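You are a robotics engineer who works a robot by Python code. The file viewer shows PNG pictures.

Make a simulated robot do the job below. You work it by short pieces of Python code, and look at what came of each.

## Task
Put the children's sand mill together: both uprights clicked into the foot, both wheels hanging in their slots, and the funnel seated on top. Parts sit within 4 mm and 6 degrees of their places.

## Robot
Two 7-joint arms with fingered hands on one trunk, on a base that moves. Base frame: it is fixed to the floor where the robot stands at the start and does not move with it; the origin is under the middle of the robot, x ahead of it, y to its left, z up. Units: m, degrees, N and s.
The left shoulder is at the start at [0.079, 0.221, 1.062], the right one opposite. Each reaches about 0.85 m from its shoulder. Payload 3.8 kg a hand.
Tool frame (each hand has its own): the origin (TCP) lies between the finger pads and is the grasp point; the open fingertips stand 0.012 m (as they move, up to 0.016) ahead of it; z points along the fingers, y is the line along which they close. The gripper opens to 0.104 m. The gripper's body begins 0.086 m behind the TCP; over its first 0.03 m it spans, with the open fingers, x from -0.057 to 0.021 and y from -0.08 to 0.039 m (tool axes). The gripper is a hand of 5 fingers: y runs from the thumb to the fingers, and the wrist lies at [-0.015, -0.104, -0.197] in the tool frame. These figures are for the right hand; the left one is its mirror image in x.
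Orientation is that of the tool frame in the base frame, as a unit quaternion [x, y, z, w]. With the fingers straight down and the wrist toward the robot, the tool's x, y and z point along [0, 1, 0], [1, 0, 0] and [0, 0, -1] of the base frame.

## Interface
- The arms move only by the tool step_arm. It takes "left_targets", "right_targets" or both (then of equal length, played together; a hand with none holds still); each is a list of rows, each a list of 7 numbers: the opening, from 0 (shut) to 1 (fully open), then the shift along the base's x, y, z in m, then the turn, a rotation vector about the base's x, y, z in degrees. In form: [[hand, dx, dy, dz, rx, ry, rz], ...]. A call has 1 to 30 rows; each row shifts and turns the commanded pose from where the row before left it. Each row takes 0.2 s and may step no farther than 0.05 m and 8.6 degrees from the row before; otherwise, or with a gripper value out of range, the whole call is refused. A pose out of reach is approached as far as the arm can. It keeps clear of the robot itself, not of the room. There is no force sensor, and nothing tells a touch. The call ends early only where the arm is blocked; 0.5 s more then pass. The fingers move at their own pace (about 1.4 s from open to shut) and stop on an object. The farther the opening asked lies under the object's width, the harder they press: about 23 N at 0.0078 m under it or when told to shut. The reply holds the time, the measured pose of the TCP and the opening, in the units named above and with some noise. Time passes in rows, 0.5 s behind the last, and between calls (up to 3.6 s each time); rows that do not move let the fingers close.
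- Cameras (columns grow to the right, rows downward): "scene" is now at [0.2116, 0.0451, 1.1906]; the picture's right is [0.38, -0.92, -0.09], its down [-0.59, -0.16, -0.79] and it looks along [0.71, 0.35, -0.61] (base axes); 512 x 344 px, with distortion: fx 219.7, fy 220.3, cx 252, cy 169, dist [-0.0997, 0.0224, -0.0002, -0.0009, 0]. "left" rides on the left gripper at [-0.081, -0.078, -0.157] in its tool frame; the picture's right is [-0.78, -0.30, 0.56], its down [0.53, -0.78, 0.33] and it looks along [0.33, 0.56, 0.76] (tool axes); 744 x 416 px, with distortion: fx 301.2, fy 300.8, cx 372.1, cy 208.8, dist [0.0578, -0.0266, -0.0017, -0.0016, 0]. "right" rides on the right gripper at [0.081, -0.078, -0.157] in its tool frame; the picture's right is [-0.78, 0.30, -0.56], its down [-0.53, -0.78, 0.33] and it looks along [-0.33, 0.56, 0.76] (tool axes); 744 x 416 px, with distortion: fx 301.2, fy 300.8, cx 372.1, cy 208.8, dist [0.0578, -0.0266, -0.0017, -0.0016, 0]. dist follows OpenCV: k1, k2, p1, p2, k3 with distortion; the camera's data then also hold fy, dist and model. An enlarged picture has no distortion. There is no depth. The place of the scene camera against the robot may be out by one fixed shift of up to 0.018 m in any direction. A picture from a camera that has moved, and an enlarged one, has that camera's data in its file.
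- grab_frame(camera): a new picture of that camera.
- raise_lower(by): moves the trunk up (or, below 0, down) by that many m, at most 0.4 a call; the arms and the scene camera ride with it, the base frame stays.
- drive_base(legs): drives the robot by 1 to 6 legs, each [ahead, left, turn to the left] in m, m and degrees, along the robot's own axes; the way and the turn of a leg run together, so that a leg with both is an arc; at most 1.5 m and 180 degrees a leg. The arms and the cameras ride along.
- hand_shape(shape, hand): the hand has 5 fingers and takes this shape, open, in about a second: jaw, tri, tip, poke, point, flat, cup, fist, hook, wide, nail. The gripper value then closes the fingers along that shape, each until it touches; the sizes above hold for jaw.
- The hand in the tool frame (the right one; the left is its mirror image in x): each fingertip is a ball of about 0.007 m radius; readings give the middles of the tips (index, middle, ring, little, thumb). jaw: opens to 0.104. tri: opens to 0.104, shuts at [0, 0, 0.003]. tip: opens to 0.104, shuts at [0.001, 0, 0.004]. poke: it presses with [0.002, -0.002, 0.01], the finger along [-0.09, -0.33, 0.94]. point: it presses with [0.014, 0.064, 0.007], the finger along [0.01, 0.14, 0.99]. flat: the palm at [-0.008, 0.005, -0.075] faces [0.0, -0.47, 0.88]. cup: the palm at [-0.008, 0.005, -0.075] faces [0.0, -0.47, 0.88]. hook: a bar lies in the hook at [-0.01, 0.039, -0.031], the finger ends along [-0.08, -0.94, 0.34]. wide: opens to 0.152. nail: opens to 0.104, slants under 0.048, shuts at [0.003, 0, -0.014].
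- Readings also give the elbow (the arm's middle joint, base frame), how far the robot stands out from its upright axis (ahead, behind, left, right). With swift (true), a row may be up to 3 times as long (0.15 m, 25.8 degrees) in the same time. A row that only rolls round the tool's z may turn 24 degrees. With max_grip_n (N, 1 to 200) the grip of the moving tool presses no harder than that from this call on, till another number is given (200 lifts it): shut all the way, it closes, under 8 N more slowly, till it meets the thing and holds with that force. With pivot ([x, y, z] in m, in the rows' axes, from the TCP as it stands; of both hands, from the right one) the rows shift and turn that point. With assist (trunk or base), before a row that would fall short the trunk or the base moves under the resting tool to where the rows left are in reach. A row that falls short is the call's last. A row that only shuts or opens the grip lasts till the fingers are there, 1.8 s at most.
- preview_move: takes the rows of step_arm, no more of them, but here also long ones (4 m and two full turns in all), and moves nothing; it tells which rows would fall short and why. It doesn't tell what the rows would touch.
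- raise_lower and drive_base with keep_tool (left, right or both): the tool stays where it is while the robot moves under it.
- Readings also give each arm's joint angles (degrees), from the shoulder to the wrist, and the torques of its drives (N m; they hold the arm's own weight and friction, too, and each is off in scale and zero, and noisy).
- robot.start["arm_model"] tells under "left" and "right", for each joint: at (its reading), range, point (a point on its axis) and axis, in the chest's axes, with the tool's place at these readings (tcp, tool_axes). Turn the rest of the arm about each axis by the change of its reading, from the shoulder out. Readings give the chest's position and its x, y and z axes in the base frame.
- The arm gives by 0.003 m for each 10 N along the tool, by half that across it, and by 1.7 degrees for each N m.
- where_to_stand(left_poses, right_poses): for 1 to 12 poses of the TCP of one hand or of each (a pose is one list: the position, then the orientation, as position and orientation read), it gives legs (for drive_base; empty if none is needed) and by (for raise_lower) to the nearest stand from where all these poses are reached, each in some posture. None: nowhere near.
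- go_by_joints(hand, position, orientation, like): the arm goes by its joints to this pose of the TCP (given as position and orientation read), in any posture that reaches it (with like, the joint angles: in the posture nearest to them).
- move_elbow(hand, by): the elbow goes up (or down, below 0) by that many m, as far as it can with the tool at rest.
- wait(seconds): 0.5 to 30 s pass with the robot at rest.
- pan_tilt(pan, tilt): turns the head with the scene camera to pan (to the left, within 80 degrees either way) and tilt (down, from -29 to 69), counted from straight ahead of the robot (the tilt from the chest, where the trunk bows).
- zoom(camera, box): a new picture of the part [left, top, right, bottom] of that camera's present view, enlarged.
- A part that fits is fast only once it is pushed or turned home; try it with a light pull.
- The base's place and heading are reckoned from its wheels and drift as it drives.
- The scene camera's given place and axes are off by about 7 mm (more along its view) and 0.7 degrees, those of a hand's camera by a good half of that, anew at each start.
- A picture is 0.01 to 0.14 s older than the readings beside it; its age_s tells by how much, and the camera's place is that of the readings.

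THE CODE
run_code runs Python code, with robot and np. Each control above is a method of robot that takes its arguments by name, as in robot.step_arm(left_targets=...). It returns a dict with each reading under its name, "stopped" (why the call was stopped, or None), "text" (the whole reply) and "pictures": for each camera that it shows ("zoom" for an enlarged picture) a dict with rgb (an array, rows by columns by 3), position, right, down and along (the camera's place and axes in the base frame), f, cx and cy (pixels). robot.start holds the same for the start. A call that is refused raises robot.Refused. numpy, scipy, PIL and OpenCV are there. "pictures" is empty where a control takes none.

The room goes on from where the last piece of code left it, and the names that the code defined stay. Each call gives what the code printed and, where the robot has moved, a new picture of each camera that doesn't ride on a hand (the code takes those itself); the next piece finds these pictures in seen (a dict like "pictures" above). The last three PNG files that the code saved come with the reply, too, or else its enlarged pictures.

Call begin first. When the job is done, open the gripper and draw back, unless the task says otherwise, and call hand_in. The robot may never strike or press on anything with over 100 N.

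Request:
begin()

```text
The code runs in /workdir/runs/start0.
time_s: 0.0
left_position: [0.4959, 0.3319, 1.043]
left_orientation: [0.707, 0.707, 0.0, 0.0]
left_gripper_width: 0.1037
left_shape: jaw
left_fingertips: [[-0.0054, 0.0588, 0.0033], [0.0115, 0.0589, 0.0039], [0.0276, 0.0595, -0.001], [0.0432, 0.0571, -0.0193], [-0.0007, -0.0587, 0.0028]]
left_joint angles: [63.7, 51.9, -3.2, 116.0, 59.2, -115.0, 24.5]
left_joint torques: [9.79, 6.15, 4.95, 1.3, -0.31, 0.79, 0.18]
left_elbow: [0.2398, 0.4501, 0.9679]
right_position: [0.3579, -0.068, 1.0126]
right_orientation: [0.707, 0.707, 0.0, 0.001]
right_gripper_width: 0.1038
right_shape: jaw
right_fingertips: [[0.0062, 0.0579, 0.003], [-0.0115, 0.0588, 0.004], [-0.0279, 0.059, -0.0004], [-0.043, 0.0565, -0.0188], [0.0008, -0.0587, 0.0018]]
right_joint angles: [107.8, 38.5, -58.4, 140.5, 79.9, -115.2, 92.5]
right_joint torques: [10.56, -1.39, 4.93, -2.38, -0.97, 0.04, 0.09]
right_elbow: [0.3214, -0.382, 1.0954]
trunk travel left (down, up): [-0.15, 0.306]
robot x, y, heading: [-0.0007, 0.0033, -0.0]
stands out: [0.572, 0.39, 0.528, 0.45]
chest position: [0.0405, -0.0007, 1.0723]
chest axes: [[0.97, 0.0, -0.243], [0.0, 1.0, -0.0001], [0.243, 0.0001, 0.97]]
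head pan, tilt: [22.8, 24.8]
at 0 s; pictures: scene
```

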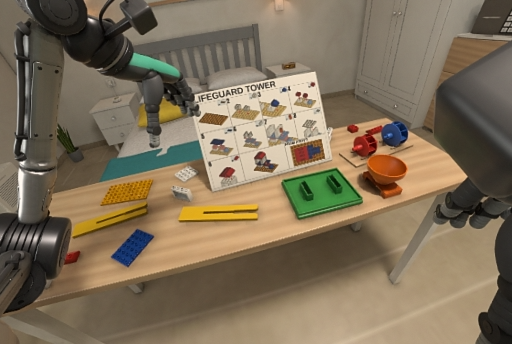

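```python
import json, cv2
from PIL import Image
print({k:v for k,v in robot.start.items() if k not in('pictures','text')})
s=robot.start['pictures']['scene']
print({k:v for k,v in s.items() if k!='rgb'})
r=robot.zoom(camera='scene',box=[260,140,380,230])
r=robot.zoom(camera='scene',box=[330,110,450,210])
r=robot.zoom(camera='scene',box=[50,160,280,280])
print(r['text'])
```

```text
{'stopped': None, 'time_s': 0.0, 'left_position': [0.4959, 0.3319, 1.043], 'left_orientation': [0.707, 0.707, 0.0, 0.0], 'left_gripper_width': 0.1037, 'left_shape': 'jaw', 'left_fingertips': [[-0.0054, 0.0588, 0.0033], [0.0115, 0.0589, 0.0039], [0.0276, 0.0595, -0.001], [0.0432, 0.0571, -0.0193], [-0.0007, -0.0587, 0.0028]], 'left_joint angles': [63.7, 51.9, -3.2, 116.0, 59.2, -115.0, 24.5], 'left_joint torques': [9.79, 6.15, 4.95, 1.3, -0.31, 0.79, 0.18], 'left_elbow': [0.2398, 0.4501, 0.9679], 'right_position': [0.3579, -0.068, 1.0126], 'right_orientation': [0.707, 0.707, 0.0, 0.001], 'right_gripper_width': 0.1038, 'right_shape': 'jaw', 'right_fingertips': [[0.0062, 0.0579, 0.003], [-0.0115, 0.0588, 0.004], [-0.0279, 0.059, -0.0004], [-0.043, 0.0565, -0.0188], [0.0008, -0.0587, 0.0018]], 'right_joint angles': [107.8, 38.5, -58.4, 140.5, 79.9, -115.2, 92.5], 'right_joint torques': [10.56, -1.39, 4.93, -2.38, -0.97, 0.04, 0.09], 'right_elbow': [0.3214, -0.382, 1.0954], 'trunk travel left (down, up)': [-0.15, 0.306], 'robot x, y, heading': [-0.0007, 0.0033, -0.0], 'stands out': [0.572, 0.39, 0.528, 0.45], 'chest position': [0.0405, -0.0007, 1.0723], 'chest axes': [[0.97, 0.0, -0.243], [0.0, 1.0, -0.0001], [0.243, 0.0001, 0.97]], 'head pan, tilt': [22.8, 24.8], 'arm_model': {'left': {'at': [63.73, 51.88, -3.18, 115.96, 59.19, -115.0, 24.45], 'range': [[-66.0, 170.0], [-23.0, 147.0], [-147.0, 147.0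], [2.0, 144.0], [-164.0, 164.0], [-115.0, 115.0], [-172.0, 172.0]], 'point': [[0.0396, 0.152, 0.0002], [0.0396, 0.221, 0.0002], [0.0881, 0.29, -0.0237], [0.2155, 0.4498, -0.0536], [0.2564, 0.4309, 0.0457], [0.2988, 0.3472, 0.2481], [0.3416, 0.3472, 0.2135]], 'axis': [[0.0, -1.0, -0.0001], [0.4424, 0.0, 0.8968], [-0.5536, -0.7868, 0.273], [0.68, -0.6163, -0.3972], [-0.19, 0.3752, -0.9073], [-0.2599, -0.9103, -0.322], [-0.7778, -0.0002, 0.6285]], 'slides': [False, False, False, False, False, False, False], 'tcp': [0.448, 0.3322, 0.0821], 'tool_axes': [[-0.0002, 1.0, 0.0], [0.97, 0.0002, 0.2429], [0.2429, 0.0001, -0.97]]}, 'right': {'at': [107.78, 38.5, -58.37, 140.5, 79.88, -115.17, 92.53], 'range': [[-66.0, 170.0], [-23.0, 147.0], [-147.0, 147.0], [2.0, 144.0], [-164.0, 164.0], [-115.0, 115.0], [-172.0, 172.0]], 'point': [[0.0396, -0.1521, 0.0002], [0.0396, -0.2212, 0.0002], [0.1049, -0.2757, 0.0211], [0.2674, -0.3833, 0.0896], [0.252, -0.2849, 0.134], [0.1726, -0.0832, 0.1866], [0.2154, -0.0832, 0.1521]], 'axis': [[0.0, -1.0, -0.0001], [0.3057, 0.0001, -0.9521], [0.7451, -0.6226, 0.2392], [-0.5711, -0.4105, 0.7109], [-0.3559, 0.9042, 0.2362], [0.6279, 0.0441, 0.7771], [0.7778, 0.0, -0.6285]], 'slides': [False, False, False, False, False, False, False], 'tcp': [0.3218, -0.0682, 0.0207], 'tool_axes': [[0.0, 1.0, 0.0], [0.97, 0.0, 0.243], [0.243, 0.0, -0.97]]}}}
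{'position': array([0.2116, 0.0451, 1.1906]), 'right': array([ 0.3766, -0.9216, -0.0943]), 'down': array([-0.595 , -0.1626, -0.7871]), 'along': array([ 0.71  ,  0.3525, -0.6096]), 'f': 219.7, 'cx': 252.0, 'cy': 169.0, 'fy': 220.3, 'dist': array([-0.0997,  0.0224, -0.0002, -0.0009,  0.    ]), 'model': 'radial', 'age_s': 0.036}
2.04 times; it has an f, cx and cy of its own
at 0 s; pictures: 002_zoom.png, 003_zoom.png, 004_zoom.png
```

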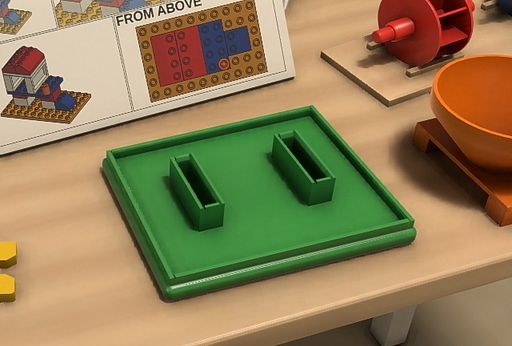

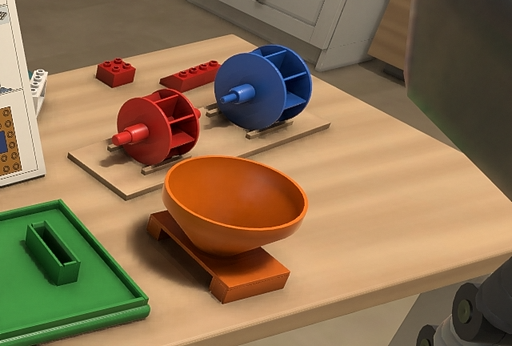

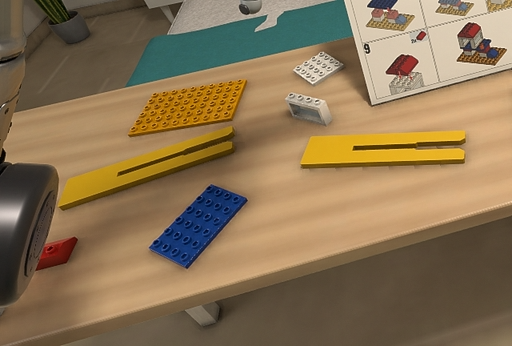

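```python
import os
from scipy.spatial.transform import Rotation as Rot
def save(p,name):
    Image.fromarray(p['rgb'] if isinstance(p,dict) else p).save(name)
def ray(p,u,v):
    f=p['f']; fy=p.get('fy',f)
    if p.get('dist') is not None and np.any(np.array(p['dist'])!=0):
        K=np.array([[f,0,p['cx']],[0,fy,p['cy']],[0,0,1.]])
        xy=cv2.undistortPointsIter(np.array([[[u,v]]],float),K,np.array(p['dist'],float),None,None,(3,100,1e-9))[0,0]
    else: xy=[(u-p['cx'])/f,(v-p['cy'])/fy]
    d=xy[0]*np.array(p['right'])+xy[1]*np.array(p['down'])+np.array(p['along'])
    return np.array(p['position'],float),d/np.linalg.norm(d)
def onz(p,u,v,z):
    o,d=ray(p,u,v); return o+d*(z-o[2])/d[2]
def proj(p,X):
    X=np.atleast_2d(np.array(X,float))-np.array(p['position'])
    c=np.stack([X@np.array(p['right']),X@np.array(p['down']),X@np.array(p['along'])],1)
    f=p['f']; fy=p.get('fy',f)
    K=np.array([[f,0,p['cx']],[0,fy,p['cy']],[0,0,1.]])
    D=np.array(p['dist'],float) if p.get('dist') is not None else np.zeros(5)
    return cv2.projectPoints(c,np.zeros(3),np.zeros(3),K,D)[0][:,0]
def tri(obs):
    A=np.zeros((3,3));b=np.zeros(3);rs=[]
    for p,u,v in obs:
        o,d=ray(p,u,v);M=np.eye(3)-np.outer(d,d);A+=M;b+=M@o;rs.append((o,M))
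    X=np.linalg.solve(A,b)
    return X,[round(float(np.linalg.norm(M@(X-o))),4) for o,M in rs]
def zoom(cam,box):
    r=robot.zoom(camera=cam,box=list(box)); return r['pictures']['zoom']
def grab(cam):
    return robot.grab_frame(camera=cam)['pictures'][cam]
S0=grab('scene')
z1=zoom('scene',[175,185,265,245])
z2=zoom('scene',[65,190,155,250])
L0=grab('left');R0=grab('right')
save(np.vstack([L0['rgb'],R0['rgb']]),'a.png');save(z1,'b.png');save(z2,'c.png')
print({k:v for k,v in z1.items() if k!='rgb'})
print({k:v for k,v in L0.items() if k!='rgb'})
print({k:v for k,v in R0.items() if k!='rgb'})
```

```text
{'position': array([0.2116, 0.0451, 1.1906]), 'right': array([ 0.3766, -0.9216, -0.0943]), 'down': array([-0.595 , -0.1626, -0.7871]), 'along': array([ 0.71  ,  0.3525, -0.6096]), 'f': 1222.6, 'cx': 438.6, 'cy': -87.6, 'age_s': 0.036}
{'position': array([0.4179, 0.2509, 1.1977]), 'right': array([-0.2968, -0.7766, -0.5557]), 'down': array([-0.7787,  0.5337, -0.3301]), 'along': array([ 0.5529,  0.3347, -0.7631]), 'f': 301.2, 'cx': 372.1, 'cy': 208.8, 'fy': 300.8, 'dist': array([ 0.0578, -0.0266, -0.0017, -0.0016,  0.    ]), 'model': 'radial', 'age_s': 0.044}
{'position': array([0.2804, 0.0135, 1.1707]), 'right': array([ 0.2967, -0.7762,  0.5564]), 'down': array([-0.7772, -0.5348, -0.3317]), 'along': array([ 0.555 , -0.3339, -0.7619]), 'f': 301.2, 'cx': 372.1, 'cy': 208.8, 'fy': 300.8, 'dist': array([ 0.0578, -0.0266, -0.0017, -0.0016,  0.    ]), 'model': 'radial', 'age_s': 0.05}
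at 0 s; pictures: a.png, b.png, c.png
```

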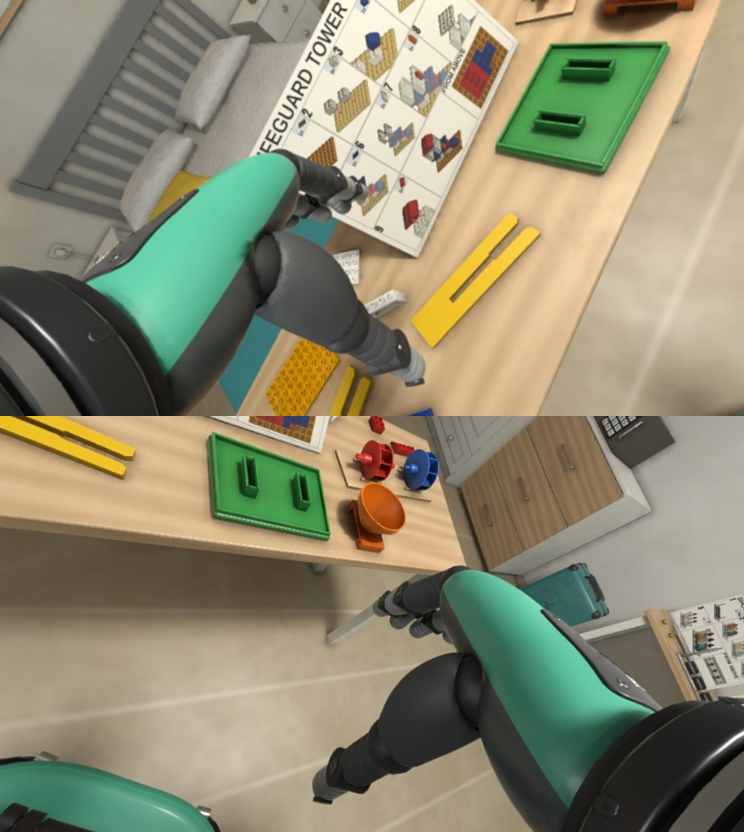

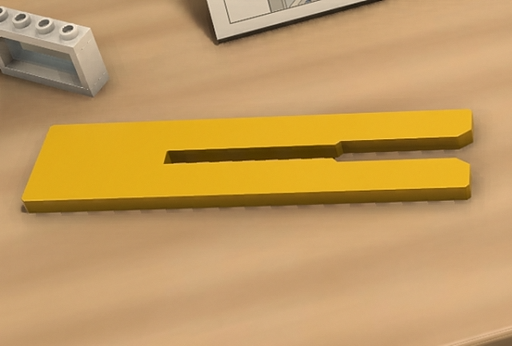

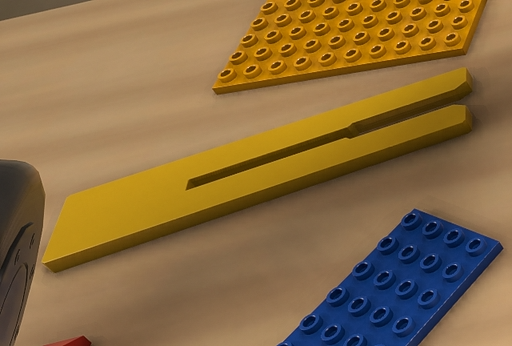

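```python
z3=zoom('scene',[338,112,418,166])
z4=zoom('scene',[352,148,422,202])
z5=zoom('right',[330,10,450,150])
save(z3,'a.png');save(z4,'b.png');save(z5,'c.png')
print(z5['rgb'].shape)
```

```text
(417, 744, 3)
at 0 s; pictures: a.png, b.png, c.png
```

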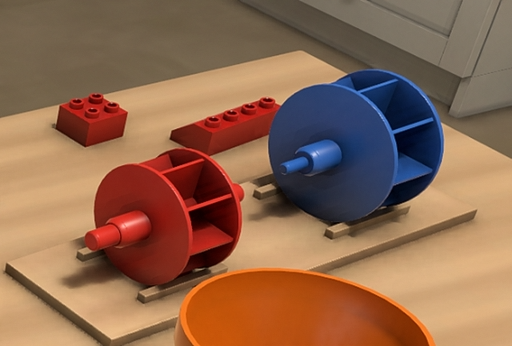

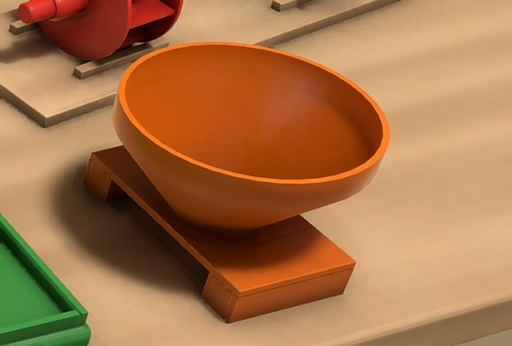

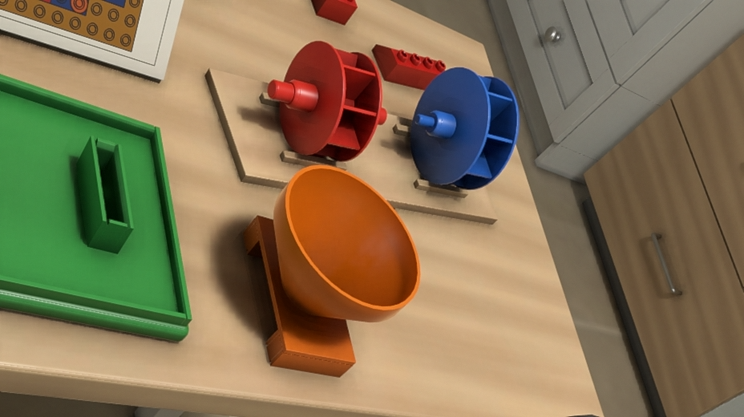

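```python
zs=zoom('scene',[272,158,372,226])
zl=zoom('left',[480,30,720,180])
zr=zoom('right',[170,5,380,135])
save(zs,'a.png');save(zl,'b.png');save(zr,'c.png')
```

```text
at 0 s; pictures: a.png, b.png, c.png
```

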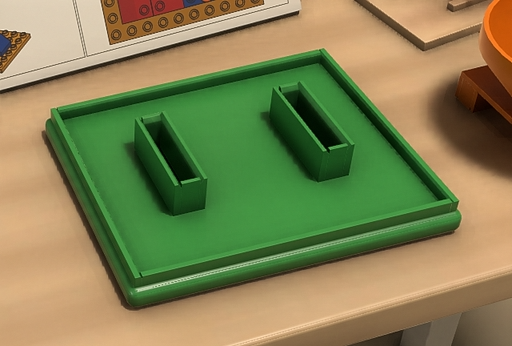

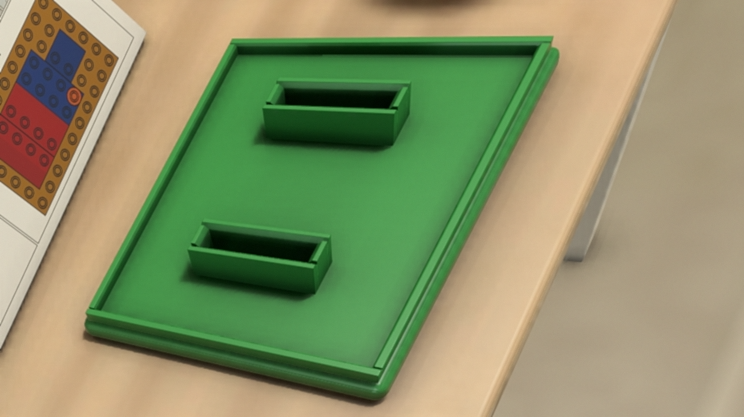

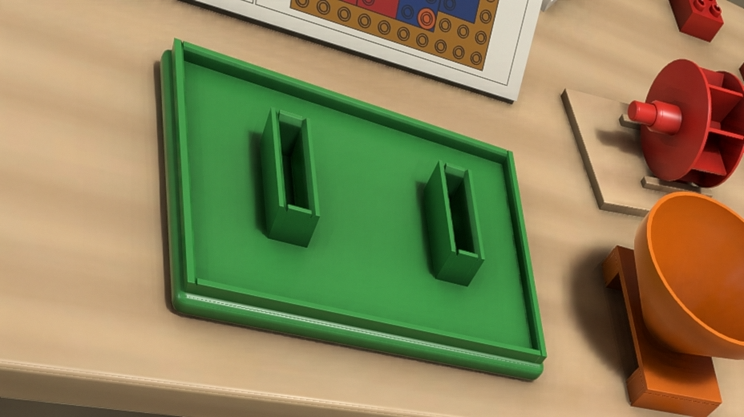

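```python
np.set_printoptions(precision=4,suppress=True,linewidth=150)
P={'FL':[(52,109),(87,311),(175,39)],'FR':[(323,49),(232,40),(512,151)],'NR':[(458,201),(552,38),(547,356)],'NL':[(134,281),(380,377),(186,285)],
'sL_FL':[(135,119),(189,246),(272,108)],'sL_NL':[(176,186),(316,265),(277,207)],'sL_NR':[(207,179),(331,236),(320,215)],'sL_FR':[(163,113),(203,221),(305,117)],
'sR_FL':[(273,88),(264,105),(440,161)],'sR_NL':[(323,152),(396,110),(450,251)],'sR_NR':[(354,145),(410,83),(484,259)],'sR_FR':[(300,82),(277,80),(469,170)]}
for k,v in P.items():
    print(k,*tri([(p,*uv) for p,uv in zip((zs,zl,zr),v)]))
```

```text
FL [0.7114 0.2013 0.7499] [0.0127, 0.0027, 0.0114]
FR [0.816  0.0496 0.7486] [0.0116, 0.0042, 0.0116]
NR [ 0.6977 -0.0315  0.7476] [0.0105, 0.0032, 0.0105]
NL [0.5912 0.1216 0.7486] [0.0115, 0.0017, 0.0106]
sL_FL [0.6988 0.1455 0.7659] [0.012, 0.0018, 0.0111]
sL_NL [0.6482 0.1123 0.7669] [0.0118, 0.0014, 0.0107]
sL_NR [0.6596 0.0975 0.7658] [0.0119, 0.0027, 0.0113]
sL_FR [0.7075 0.132  0.7664] [0.0127, 0.0026, 0.0117]
sR_FL [0.7485 0.0731 0.7653] [0.0114, 0.0022, 0.0109]
sR_NL [0.6982 0.0404 0.7661] [0.0113, 0.0014, 0.0106]
sR_NR [0.7101 0.0251 0.7641] [0.0112, 0.0031, 0.011]
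sR_FR [0.7591 0.0591 0.7642] [0.0115, 0.003, 0.0111]
at 0 s; pictures: none, as the robot has not moved
```

```python
for n,uv in {'edge1':(30,307),'edge2':(250,250),'edge3':(465,178),'farR':(384,122),'up1 base':(180,214),'up1 top':(257,212),'up2 base':(74,231),'up2 top':(147,208),'funnel':(384,188),'red':(365,155),'blue':(394,143),'cardL':(213,191),'cardR':(332,161)}.items():
    print(n,onz(S0,*uv,0.73))
for n,uv in {'edge1':(5,525-416),'edge2':(300,553-416),'edge3':(468,570-416),'up1top':(130,465-416)}.items():
    print('R',n,onz(R0,*uv,0.73))
for n,uv in {'edge1':(540,412),'edge2':(720,10),'up1top':(528,222),'up1base':(422,335),'cardL':(418,257),'cardR':(518,40)}.items():
    print('L',n,onz(L0,*uv,0.73))
r=robot.pan_tilt(pan=20,tilt=60)
print(r['text'])
```

```text
edge1 [0.1546 0.603  0.73  ]
edge2 [0.4591 0.1984 0.73  ]
edge3 [ 0.8812 -0.3464  0.73  ]
farR [ 1.2176 -0.1312  0.73  ]
up1 base [0.4983 0.4334 0.73  ]
up1 top [0.5736 0.2252 0.73  ]
up2 base [0.3343 0.7088 0.73  ]
up2 top [0.4839 0.5501 0.73  ]
funnel [ 0.7674 -0.103   0.73  ]
red [ 0.9297 -0.0492  0.73  ]
blue [ 1.0411 -0.1551  0.73  ]
cardL [0.6115 0.3882 0.73  ]
cardR [0.8634 0.0586 0.73  ]
R edge1 [0.4326 0.266  0.73  ]
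R edge2 [0.6417 0.001  0.73  ]
R edge3 [ 0.9419 -0.3912  0.73  ]
R up1top [0.5916 0.2469 0.73  ]
L edge1 [0.3729 0.347  0.73  ]
L edge2 [ 0.7024 -0.1021  0.73  ]
L up1top [0.5794 0.2335 0.73  ]
L up1base [0.5027 0.4532 0.73  ]
L cardL [0.6169 0.4077 0.73  ]
L cardR [0.8815 0.0708 0.73  ]
time_s: 1.0
left_position: [0.4959, 0.3319, 1.043]
left_orientation: [0.707, 0.707, 0.0, 0.0]
left_gripper_width: 0.1037
left_shape: jaw
left_fingertips: [[-0.0054, 0.0588, 0.0033], [0.0115, 0.0589, 0.0039], [0.0276, 0.0595, -0.001], [0.0432, 0.0571, -0.0193], [-0.0007, -0.0587, 0.0028]]
left_joint angles: [63.7, 51.9, -3.2, 116.0, 59.2, -115.0, 24.5]
left_joint torques: [9.66, 6.13, 4.75, 1.23, -0.32, 0.81, 0.18]
left_elbow: [0.2398, 0.4501, 0.9679]
right_position: [0.3578, -0.068, 1.0126]
right_orientation: [0.707, 0.707, 0.0, 0.001]
right_gripper_width: 0.1038
right_shape: jaw
right_fingertips: [[0.0062, 0.0579, 0.003], [-0.0115, 0.0588, 0.004], [-0.0279, 0.059, -0.0004], [-0.043, 0.0565, -0.0188], [0.0008, -0.0587, 0.0018]]
right_joint angles: [107.8, 38.5, -58.4, 140.5, 79.9, -115.2, 92.5]
right_joint torques: [10.41, -0.81, 5.0, -2.64, -0.94, 0.05, 0.1]
right_elbow: [0.3214, -0.382, 1.0954]
trunk travel left (down, up): [-0.15, 0.306]
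robot x, y, heading: [-0.0007, 0.0033, -0.0]
stands out: [0.572, 0.39, 0.528, 0.45]
chest position: [0.0405, -0.0007, 1.0723]
chest axes: [[0.97, 0.0, -0.243], [0.0, 1.0, -0.0001], [0.243, 0.0001, 0.97]]
head pan, tilt: [22.6, 26.4]
cut short: leg 1
at 1 s; pictures: scene
```

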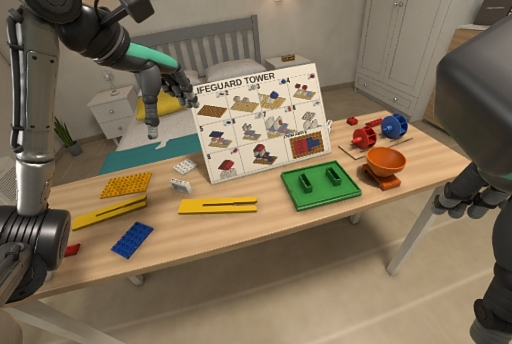

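```python
LAST={}
def st(r,pr=True):
    LAST.update({k:v for k,v in r.items() if k!='pictures'})
    if pr:
        print('t',r.get('time_s'),'stopped:',r.get('stopped'))
        for h in('left','right'):
            print(' ',h,r[h+'_position'],r[h+'_orientation'],'w',r[h+'_gripper_width'],'q',r[h+'_joint angles'])
        print('  base',r['robot x, y, heading'],'chest',r['chest position'],'head',r['head pan, tilt'])
        tail=r['text'].split('head pan, tilt')[-1].split('\n')[1:]
        print('  ',tail)
    return r
r=st(robot.step_arm(right_targets=[[1,0,-0.04,-0.005,0,0,0]]*6))
r=st(robot.pan_tilt(pan=20,tilt=55))
print(r.keys())
```

```text
t 1.7 stopped: None
  left [0.4963, 0.3326, 1.0414] [0.707, 0.707, 0.0, 0.0] w 0.1037 q [64.1, 51.9, -3.2, 115.9, 59.3, -115.1, 24.5]
  right [0.3587, -0.1008, 1.0096] [0.707, 0.708, 0.0, 0.0] w 0.1038 q [110.8, 48.9, -59.7, 143.8, 83.3, -109.2, 88.5]
  base [-0.0008, 0.0031, -0.0] chest [0.0418, -0.0013, 1.0706] head [22.7, 26.4]
   []
t 3.0 stopped: None
  left [0.4952, 0.3334, 1.042] [0.707, 0.707, 0.0, 0.0] w 0.1037 q [64.1, 51.9, -3.2, 115.9, 59.3, -115.2, 24.5]
  right [0.3592, -0.1003, 1.0093] [0.707, 0.707, 0.0, 0.001] w 0.1038 q [110.7, 48.9, -59.7, 143.8, 83.2, -109.3, 88.5]
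  base [-0.0007, 0.0033, -0.0] chest [0.0408, -0.0004, 1.0696] head [20.1, 55.0]
   []
dict_keys(['stopped', 'text', 'time_s', 'left_position', 'left_orientation', 'left_gripper_width', 'left_shape', 'left_fingertips', 'left_joint angles', 'left_joint torques', 'left_elbow', 'right_position', 'right_orientation', 'right_gripper_width', 'right_shape', 'right_fingertips', 'right_joint angles', 'right_joint torques', 'right_elbow', 'trunk travel left (down, up)', 'robot x, y, heading', 'stands out', 'chest position', 'chest axes', 'head pan, tilt', 'pictures'])
at 3 s; pictures: scene
```

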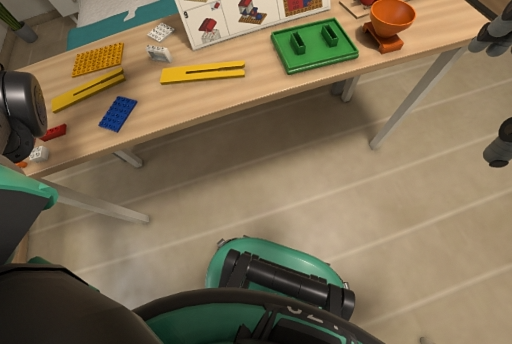

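```python
r=robot.preview_move(right_targets=[[1,0.1,-0.24,-0.03,0,0,0]])
print(r['text']); print(r.keys())
r=robot.preview_move(right_targets=[[1,0.08,0,0,0,0,0],[1,0.02,-0.2,-0.03,0,0,0]])
print(r['text'])
p=seen['scene']
for uv in [(240,237),(300,252),(345,283),(208,275),(148,222),(374,150),(137,165),(346,100)]: print(uv,onz(p,*uv,0.0),onz(p,*uv,0.2))
```

```text
right hand would fall short: row 1 (row 1: joint 4 at its end (1 is at the shoulder); short by 0.229 m and 0.0 degrees; another posture of the arm reaches the last pose; with assist the robot looks for a place from which the rows are in reach)
right fingertips at the last pose, as now bent (base frame): [[0.517, -0.336, 0.977], [0.518, -0.353, 0.976], [0.518, -0.37, 0.98], [0.516, -0.385, 0.999], [0.4, -0.342, 0.978]]
dict_keys(['stopped', 'text', 'right hand would fall short', 'right fingertips at the last pose, as now bent (base frame)', 'pictures'])
every row is in reach
right fingertips at the last pose, as now bent (base frame): [[0.517, -0.296, 0.977], [0.518, -0.313, 0.976], [0.518, -0.33, 0.98], [0.516, -0.345, 0.999], [0.4, -0.302, 0.978]]
(240, 237) [0.2047 0.2074 0.    ] [0.1994 0.1763 0.2   ]
(300, 252) [ 0.2331 -0.0967  0.    ] [ 0.2229 -0.0745  0.2   ]
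(345, 283) [ 0.1644 -0.3353  0.    ] [ 0.1662 -0.2713  0.2   ]
(208, 275) [-0.0187  0.2926  0.    ] [0.0151 0.2466 0.2   ]
(148, 222) [0.1053 0.7132 0.    ] [0.1175 0.5935 0.2   ]
(374, 150) [ 0.8926 -0.3545  0.    ] [ 0.7669 -0.2871  0.2   ]
(137, 165) [0.3829 0.9533 0.    ] [0.3464 0.7916 0.2   ]
(346, 100) [ 1.1946 -0.1405  0.    ] [ 1.0159 -0.1106  0.2   ]
at 3 s; pictures: scene
```

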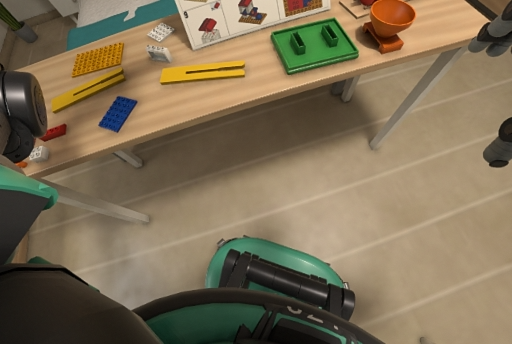

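```python
def st(r,pr=True):
    LAST.update({k:v for k,v in r.items() if k!='pictures'})
    known=('time_s','left_','right_','trunk travel','robot x','stands out','chest ','head pan')
    extra=[l for l in r['text'].split('\n') if not l.startswith(known)]
    if pr:
        print('t',r.get('time_s'),'stopped:',r.get('stopped'))
        for h in('left','right'):
            print(' ',h,r[h+'_position'],r[h+'_orientation'],'w',r[h+'_gripper_width'],'q',r[h+'_joint angles'])
        print('  base',r['robot x, y, heading'],'chest',r['chest position'],'head',r['head pan, tilt'])
    if extra or r.get('stopped'): print('  !!',extra,r.get('stopped'))
    return r
OPEN={'left':1.0,'right':1.0}
def pose(h): return np.array(LAST[h+'_position']),Rot.from_quat(LAST[h+'_orientation'])
def rows_to(h,pos=None,R=None,op=None,step=0.03,astep=6,p0=None,R0=None):
    if p0 is None: p0,R0=pose(h)
    d=np.zeros(3) if pos is None else np.array(pos)-p0
    rv=np.zeros(3) if R is None else (R*R0.inv()).as_rotvec(degrees=True)
    n=int(max(1,np.ceil(np.linalg.norm(d)/step),np.ceil(np.linalg.norm(rv)/astep)))
    if op is None: op=OPEN[h]
    return [[float(op),*map(float,d/n),*map(float,rv/n)]]*n
def play(h,rows,pr=True,**kw):
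    for i in range(0,len(rows),30):
        r=robot.step_arm(**{h+'_targets':rows[i:i+30]},**kw)
        OPEN[h]=rows[min(i+29,len(rows)-1)][0]
        st(r,pr and i+30>=len(rows))
        if r['stopped']: break
    return r
def move(h,pos=None,R=None,op=None,step=0.03,astep=6,pr=True,**kw):
    r=play(h,rows_to(h,pos,R,op,step,astep),pr,**kw)
    p,Rr=pose(h)
    if pos is not None and np.linalg.norm(p-pos)>0.003: print('  !! pos err',p-pos)
    if R is not None and (Rr*R.inv()).magnitude()>0.03: print('  !! rot err',(Rr*R.inv()).as_rotvec(degrees=True))
    return r
def shift(h,d,op=None,step=0.03,pr=True,**kw):
    d=np.array(d,float);n=int(max(1,np.ceil(np.linalg.norm(d)/step)))
    if op is None: op=OPEN[h]
    return play(h,[[float(op),*map(float,d/n),0,0,0]]*n,pr,**kw)
shift('right',[0.08,0,0],pr=False);shift('right',[0.0,-0.2,0])
TH=np.radians(37.6);U=np.array([np.cos(TH),np.sin(TH),0]);V=np.array([-np.sin(TH),np.cos(TH),0]);Z=np.array([0,0,1.])
def T(u,v,z): return u*U+v*V+z*Z
def iT(p): p=np.array(p); return np.stack([p@U,p@V,p@Z],-1)
r=st(robot.drive_base(legs=[[0,0,37.6]]))
r=st(robot.drive_base(legs=[[0.10,-0.25,0]]))
r=st(robot.pan_tilt(pan=0,tilt=35))
```

```text
!! ["right joints allow a turn about the tool's z of: [130.0, -220.0]"] None
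t 6.1 stopped: None
  left [0.4955, 0.3336, 1.0416] [0.707, 0.707, 0.0, -0.001] w 0.1037 q [63.9, 52.0, -3.2, 115.9, 59.3, -115.1, 24.5]
  right [0.4398, -0.302, 1.0108] [0.707, 0.707, -0.001, 0.0] w 0.1038 q [111.1, 89.9, -66.9, 131.4, 85.4, -84.9, 41.7]
  base [-0.0007, 0.0033, -0.0] chest [0.0409, -0.0001, 1.07] head [20.1, 55.0]
  !! ["right joints allow a turn about the tool's z of: [140.0, -180.0]"] None
t 8.4 stopped: None
  left [0.1877, 0.5664, 1.0415] [0.44, 0.898, 0.0, 0.0] w 0.1037 q [63.9, 52.0, -3.2, 115.9, 59.4, -115.1, 24.5]
  right [0.534, 0.0299, 1.0107] [0.439, 0.898, 0.0, 0.001] w 0.1038 q [111.1, 89.8, -67.0, 131.4, 85.3, -84.8, 41.8]
  base [-0.001, -0.0003, 37.7] chest [0.0325, 0.0247, 1.0713] head [20.1, 55.0]
t 10.6 stopped: None
  left [0.4206, 0.43, 1.0413] [0.443, 0.897, 0.0, -0.001] w 0.1037 q [64.0, 52.0, -3.2, 115.9, 59.4, -115.1, 24.5]
  right [0.7621, -0.1077, 1.01] [0.443, 0.896, 0.001, -0.001] w 0.1038 q [111.1, 89.8, -67.0, 131.4, 85.3, -84.8, 41.8]
  base [0.2297, -0.1333, 37.4] chest [0.2609, -0.1108, 1.0704] head [20.1, 55.0]
t 11.8 stopped: None
  left [0.4191, 0.43, 1.04] [0.442, 0.897, 0.0, 0.0] w 0.1037 q [63.9, 52.0, -3.2, 115.9, 59.3, -115.1, 24.5]
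  right [0.7603, -0.1072, 1.0115] [0.443, 0.896, 0.001, 0.0] w 0.1038 q [111.1, 89.8, -67.0, 131.4, 85.3, -84.8, 41.8]
  base [0.2293, -0.1331, 37.4] chest [0.2598, -0.1091, 1.0705] head [0.0, 35.0]
at 12 s; pictures: scene
```

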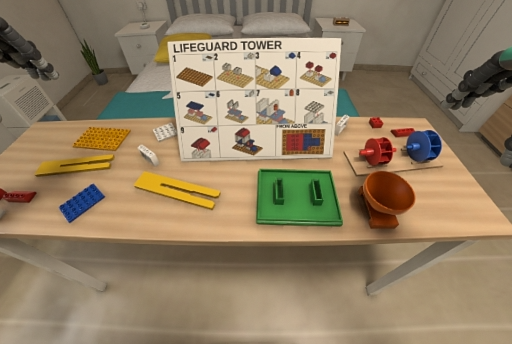

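```python
RD=Rot.from_matrix(np.stack([V,U,-Z],1))
def rU(a): return Rot.from_rotvec(U*np.radians(a))
def rV(a): return Rot.from_rotvec(V*np.radians(a))
def rZ(a): return Rot.from_rotvec(Z*np.radians(a))
VIEWS=[]
def snap(cam,keep=True):
    r=robot.grab_frame(camera=cam); p=r['pictures'][cam]; p['cam']=cam
    if 'left_position' in r: st(r,False)
    p['rd']=dict(LAST)
    if keep: VIEWS.append(p)
    return p
r=robot.grab_frame(camera='left'); print(r.keys(), r['text'])
def prev(h,plist):
    p0,R0=pose(h);rows=[]
    for p,R in plist:
        rows.append([1.0,*map(float,np.array(p)-p0),*map(float,(R*R0.inv()).as_rotvec(degrees=True))]);p0,R0=np.array(p),R
    t=robot.preview_move(**{h+'_targets':rows})['text']
    print('\n'.join(l for l in t.split('\n') if 'fingertips at' not in l))
    return 'every row is in reach' in t
LP=[(T(.58,0.0,.95),RD),(T(.60,-0.06,.86),rZ(-20)*RD),(T(.58,-0.15,.90),rU(-30)*RD),(T(.58,-0.22,.92),rU(-60)*RD),(T(.58,-0.25,.90),rU(-90)*RD),(T(.58,-0.2,.92),rZ(35)*rU(-70)*RD),(T(.58,-0.15,.92),rV(-30)*rU(-30)*RD),(T(.58,-0.05,.92),rZ(30)*RD)]
prev('left',LP)
```

```text
dict_keys(['stopped', 'text', 'taken', 'pictures']) taken
left hand would fall short: row 6, 7, 8 (row 6: joint 4 at its end (1 is at the shoulder); short by 0.012 m and 8.0 degrees; another posture of the arm reaches the last pose; with assist the robot looks for a place from which the rows are in reach)
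at 12 s; pictures: scene
```

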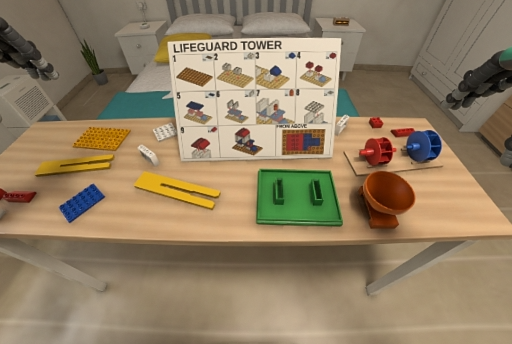

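```python
def snap(cam,keep=True):
    r=robot.grab_frame(camera=cam); p=r['pictures'][cam]; p['cam']=cam
    p['rd']=dict(LAST)
    if keep: VIEWS.append(p)
    return p
snap('scene');snap('right');snap('left')
ims=[]
for p,R in LP[:5]:
    move('left',p,R); st(robot.wait(seconds=0.5),False); ims.append(snap('left')['rgb'])
ims.append(VIEWS[1]['rgb'])
save(np.vstack([np.hstack(ims[i:i+2]) for i in(0,2,4)]),'a.png')
```

```text
t 13.4 stopped: None
  left [0.4609, 0.353, 0.953] [0.442, 0.897, 0.0, 0.0] w 0.1037 q [55.5, 59.8, -18.5, 130.8, 58.8, -100.2, 44.1]
  right [0.7602, -0.1073, 1.0117] [0.443, 0.896, 0.001, 0.0] w 0.1038 q [110.9, 89.9, -67.1, 131.5, 85.2, -84.7, 41.8]
  base [0.2293, -0.1331, 37.4] chest [0.2607, -0.1101, 1.0716] head [0.0, 35.0]
  !! ["left joints allow a turn about the tool's z of: [210.0, -140.0]"] None
  !! pos err [ 0.0014 -0.0009  0.003 ]
t 15.2 stopped: None
  left [0.5096, 0.3161, 0.8605] [0.591, 0.807, 0.0, -0.002] w 0.1037 q [46.5, 55.2, -26.6, 127.8, 53.7, -83.1, 28.2]
  right [0.7603, -0.1073, 1.0116] [0.443, 0.896, 0.001, 0.0] w 0.1038 q [110.9, 89.9, -67.1, 131.5, 85.2, -84.7, 41.8]
  base [0.2293, -0.1331, 37.4] chest [0.2608, -0.1102, 1.0716] head [0.0, 35.0]
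  !! ["left joints allow a turn about the tool's z of: [200.0, -130.0]"] None
  !! pos err [-0.0024 -0.0024  0.0005]
t 17.5 stopped: None
  left [0.5514, 0.2364, 0.8982] [0.424, 0.867, -0.115, 0.235] w 0.1037 q [40.9, 45.6, -21.2, 134.2, 51.1, -81.0, 62.7]
  right [0.7606, -0.1072, 1.0115] [0.443, 0.896, 0.001, 0.0] w 0.1038 q [111.2, 89.8, -66.8, 131.4, 85.4, -85.0, 41.8]
  base [0.2293, -0.1331, 37.4] chest [0.2616, -0.1093, 1.0702] head [0.0, 35.0]
  !! ["left joints allow a turn about the tool's z of: [220.0, -110.0]"] None
t 19.4 stopped: None
  left [0.594, 0.1816, 0.9208] [0.385, 0.777, -0.22, 0.447] w 0.1037 q [27.7, 35.3, -16.4, 133.0, 53.3, -59.8, 66.1]
  right [0.7604, -0.1073, 1.0115] [0.443, 0.896, 0.001, 0.0] w 0.1038 q [111.2, 89.8, -66.9, 131.4, 85.4, -84.9, 41.8]
  base [0.2293, -0.1331, 37.4] chest [0.2614, -0.1095, 1.0703] head [0.0, 35.0]
  !! ["left joints allow a turn about the tool's z of: [220.0, -110.0]"] None
t 21.4 stopped: None
  left [0.6108, 0.1559, 0.901] [0.313, 0.631, -0.315, 0.636] w 0.1037 q [12.1, 26.7, -17.9, 123.5, 76.7, -29.9, 44.0]
  right [0.7604, -0.1073, 1.0115] [0.443, 0.896, 0.001, 0.0] w 0.1038 q [111.2, 89.8, -66.9, 131.4, 85.4, -84.9, 41.8]
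  base [0.2293, -0.1331, 37.4] chest [0.2614, -0.1095, 1.0702] head [0.0, 35.0]
  !! ["left joints allow a turn about the tool's z of: [0.0, -140.0]"] None
at 22 s; pictures: scene, a.png
```

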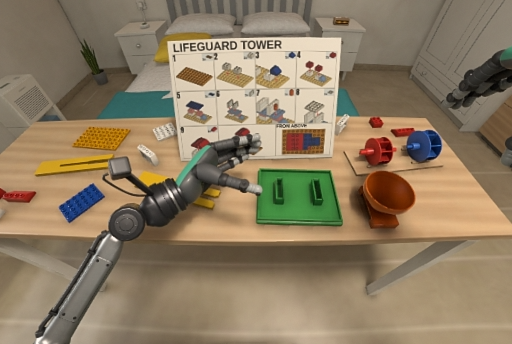

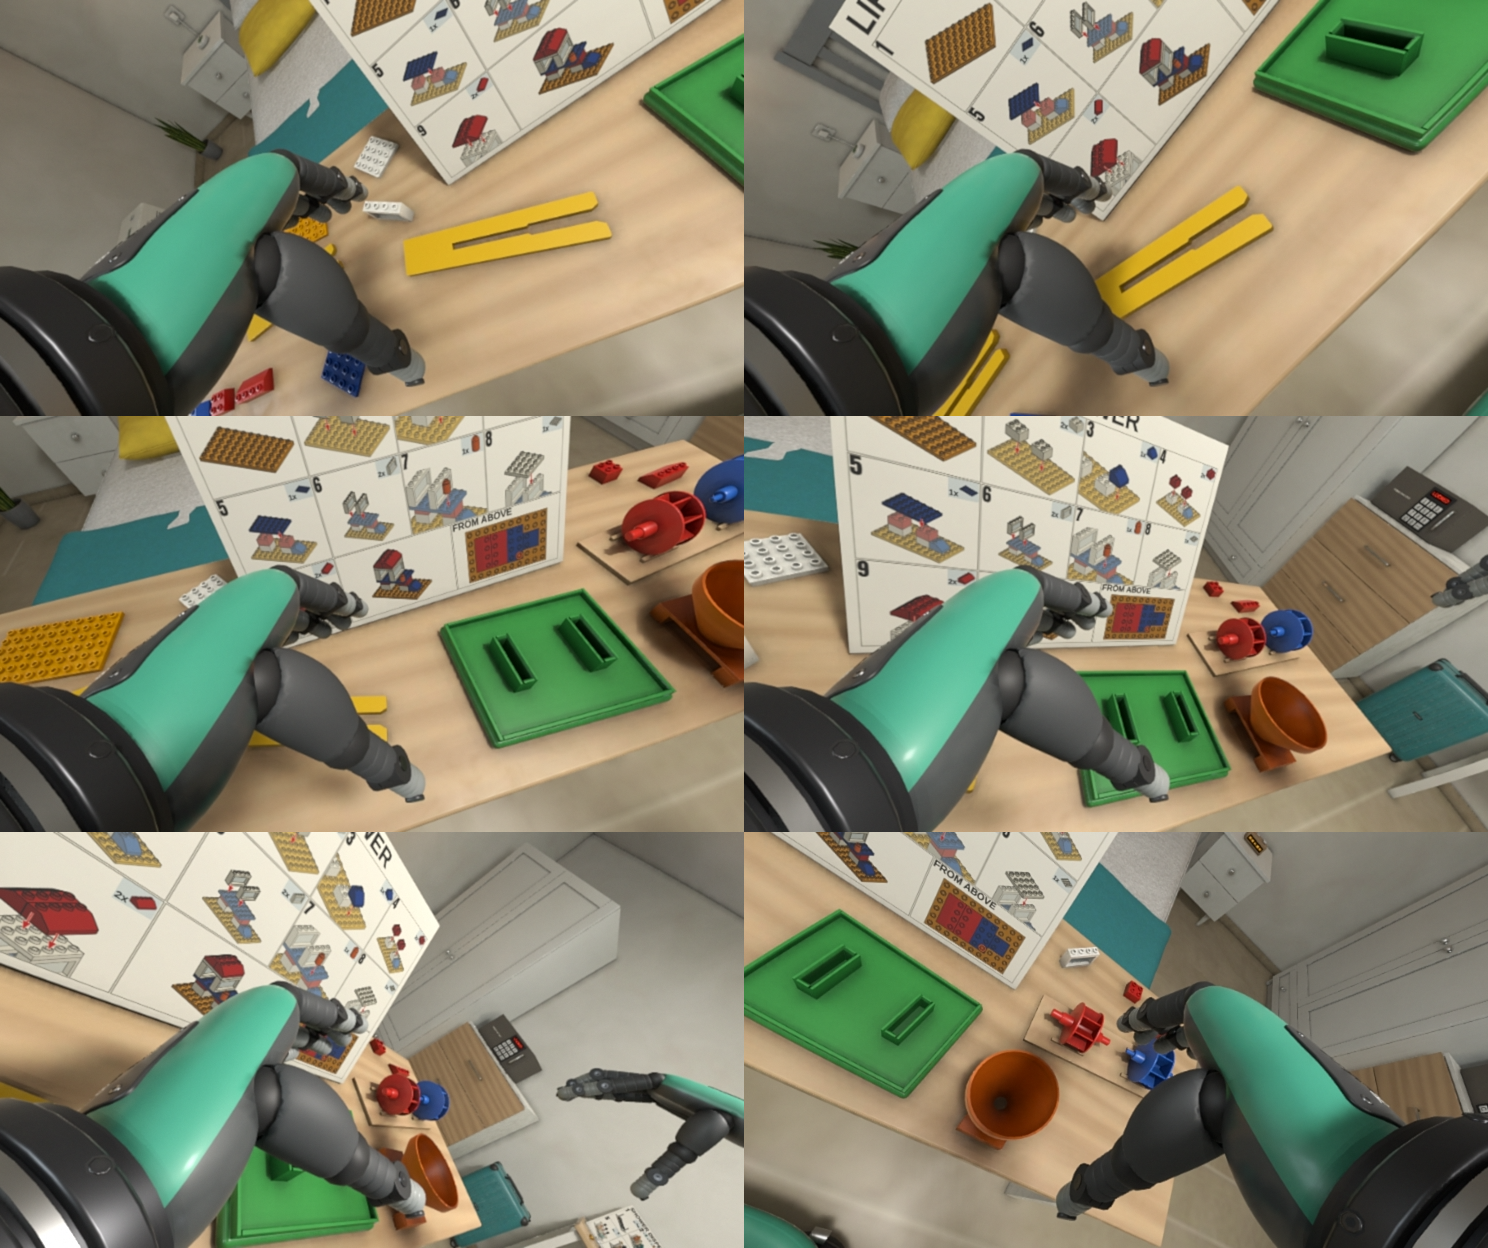

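```python
def st(r,pr=True):
    LAST.update({k:v for k,v in r.items() if k!='pictures'})
    known=('time_s','left_','right_','trunk travel','robot x','stands out','chest ','head pan','left joints allow','right joints allow')
    extra=[l for l in r['text'].split('\n') if not l.startswith(known)]
    if pr:
        for h in (('left','right') if pr is True else (pr,)):
            p,R=pose(h)
            print(' ',h,'uvz',iT(p),'rot/RD',iT((R*RD.inv()).as_rotvec(degrees=True)).round(1),'w',r[h+'_gripper_width'],'q',r[h+'_joint angles'])
    if extra or r.get('stopped'): print('  !!',extra,r.get('stopped'))
    return r
def play(h,rows,pr=True,**kw):
    for i in range(0,len(rows),30):
        r=robot.step_arm(**{h+'_targets':rows[i:i+30]},**kw)
        OPEN[h]=rows[min(i+29,len(rows)-1)][0]
        st(r,h if (pr and (i+30>=len(rows) or r['stopped'])) else False)
        if r['stopped']: break
    return r
def settle(s=0.5): return st(robot.wait(seconds=s),False)
LP2=[(T(.58,-0.16,.92),rZ(20)*rU(-60)*RD),(T(.60,-0.10,.96),rV(-30)*rU(-30)*RD),(T(.62,-0.08,.93),rZ(25)*rU(-20)*RD),(T(.62,-0.05,.95),rZ(-25)*rV(-25)*RD),(T(.6,0.05,.97),rU(-15)*RD)]
ok1=prev('left',LP2)
RP=[(T(.58,-0.5,.97),RD),(T(.58,-0.46,.92),rU(30)*RD),(T(.58,-0.42,.95),rU(60)*RD),(T(.58,-0.42,.92),rU(85)*RD),(T(.6,-0.45,.97),rZ(-20)*rU(50)*RD),(T(.62,-0.48,.97),rV(-30)*rU(25)*RD),(T(.62,-0.48,.94),rZ(25)*rV(-20)*RD),(T(.62,-0.5,.95),rZ(-25)*rU(20)*RD)]
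ok2=prev('right',RP)
```

```text
every row is in reach
every row is in reach
at 22 s; pictures: scene
```

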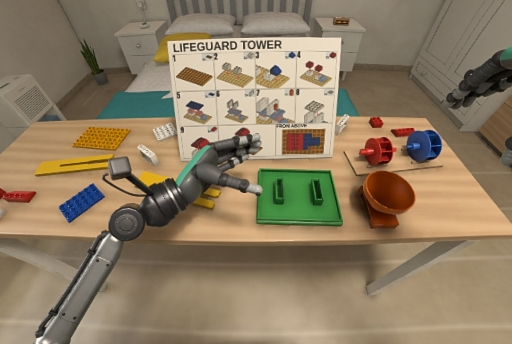

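```python
ims=[]
for p,R in LP2:
    move('left',p,R); settle(); ims.append(snap('left')['rgb'])
for p,R in RP:
    move('right',p,R); settle(); ims.append(snap('right')['rgb'])
move('right',T(.56,-0.58,.98),RD)
for pn,tl in[(0,35),(-20,30),(20,25),(0,15),(-10,45)]:
    st(robot.pan_tilt(pan=pn,tilt=tl),False); settle(); snap('scene')
ims=[cv2.resize(i,None,fx=0.6,fy=0.6,interpolation=cv2.INTER_AREA) for i in ims]
ims+= [ims[0]*0]*2
save(np.vstack([np.hstack(ims[i:i+3]) for i in range(0,15,3)]),'a.png')
print(len(VIEWS))
```

```text
left uvz [ 0.5834 -0.162   0.9194] rot/RD [-59.5 -10.5  18.2] w 0.1037 q [14.0, 29.6, -7.3, 143.7, 31.4, -65.6, 78.7]
  !! pos err [ 0.0039  0.0005 -0.0006]
  left uvz [ 0.5991 -0.1019  0.9603] rot/RD [-29.2 -29.3  -7.8] w 0.1037 q [18.0, 49.4, 0.7, 143.8, 40.3, -56.4, 49.6]
  left uvz [ 0.6192 -0.0793  0.9289] rot/RD [-19.7  -4.4  24.8] w 0.1037 q [51.9, 39.4, -22.7, 130.3, 35.2, -106.0, 73.1]
  left uvz [ 0.6214 -0.0491  0.9492] rot/RD [ -5.3 -24.8 -24.9] w 0.1037 q [29.1, 60.3, -2.5, 134.7, 56.3, -60.9, 20.8]
  left uvz [0.5976 0.0506 0.9723] rot/RD [-14.8   0.2  -0. ] w 0.1037 q [39.8, 68.1, 1.6, 120.8, 76.3, -86.1, 36.7]
  !! pos err [-0.0023 -0.001   0.0023]
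  right uvz [ 0.5818 -0.5017  0.9683] rot/RD [ 0.1  0.1 -0.1] w 0.1038 q [105.4, 78.3, -71.0, 128.9, 74.4, -81.9, 50.6]
  right uvz [ 0.578  -0.4609  0.9205] rot/RD [29.9  0.1  0.1] w 0.1038 q [93.8, 90.4, -75.1, 130.4, 86.8, -47.6, 52.4]
  right uvz [ 0.5775 -0.4196  0.9513] rot/RD [60.2  0.   0.1] w 0.1038 q [89.1, 93.4, -80.0, 128.2, 122.5, -23.4, 32.4]
  right uvz [ 0.5803 -0.4183  0.9347] rot/RD [72.7  0.1  0.4] w 0.1038 q [101.4, 92.1, -102.4, 124.3, 165.3, -18.7, -8.9]
  !! ['right hand out of reach, approached as far as the arm can: row 3 (row 3: joint 5 at its end (1 is at the shoulder); short by 0.003 m and 2.0 degrees)'] None
  !! pos err [-0.0008  0.0016  0.0147]
  !! rot err [-9.6564 -7.6476  0.3011]
  right uvz [ 0.5999 -0.448   0.9705] rot/RD [ 49.3  -8.9 -18.7] w 0.1038 q [96.4, 94.2, -77.2, 136.3, 70.1, -37.7, 91.2]
  right uvz [ 0.6215 -0.483   0.9696] rot/RD [ 24.5 -29.4   6.3] w 0.1038 q [92.5, 97.2, -77.9, 135.7, 49.7, -25.4, 67.9]
  !! pos err [ 0.003  -0.0015 -0.0004]
  right uvz [ 0.6196 -0.4778  0.9399] rot/RD [  4.4 -19.5  25.1] w 0.1038 q [91.2, 88.4, -71.3, 130.3, 72.4, -40.8, 25.4]
  right uvz [ 0.6213 -0.5004  0.9493] rot/RD [ 19.5  -4.9 -25.2] w 0.1038 q [96.7, 79.8, -69.8, 128.2, 65.0, -73.9, 82.3]
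  right uvz [ 0.5569 -0.579   0.977 ] rot/RD [-0.2  0.1  0.3] w 0.1038 q [99.7, 93.1, -64.3, 128.5, 82.1, -76.5, 36.4]
  !! pos err [-0.0031 -0.0012 -0.003 ]
26
at 62 s; pictures: scene, a.png
```

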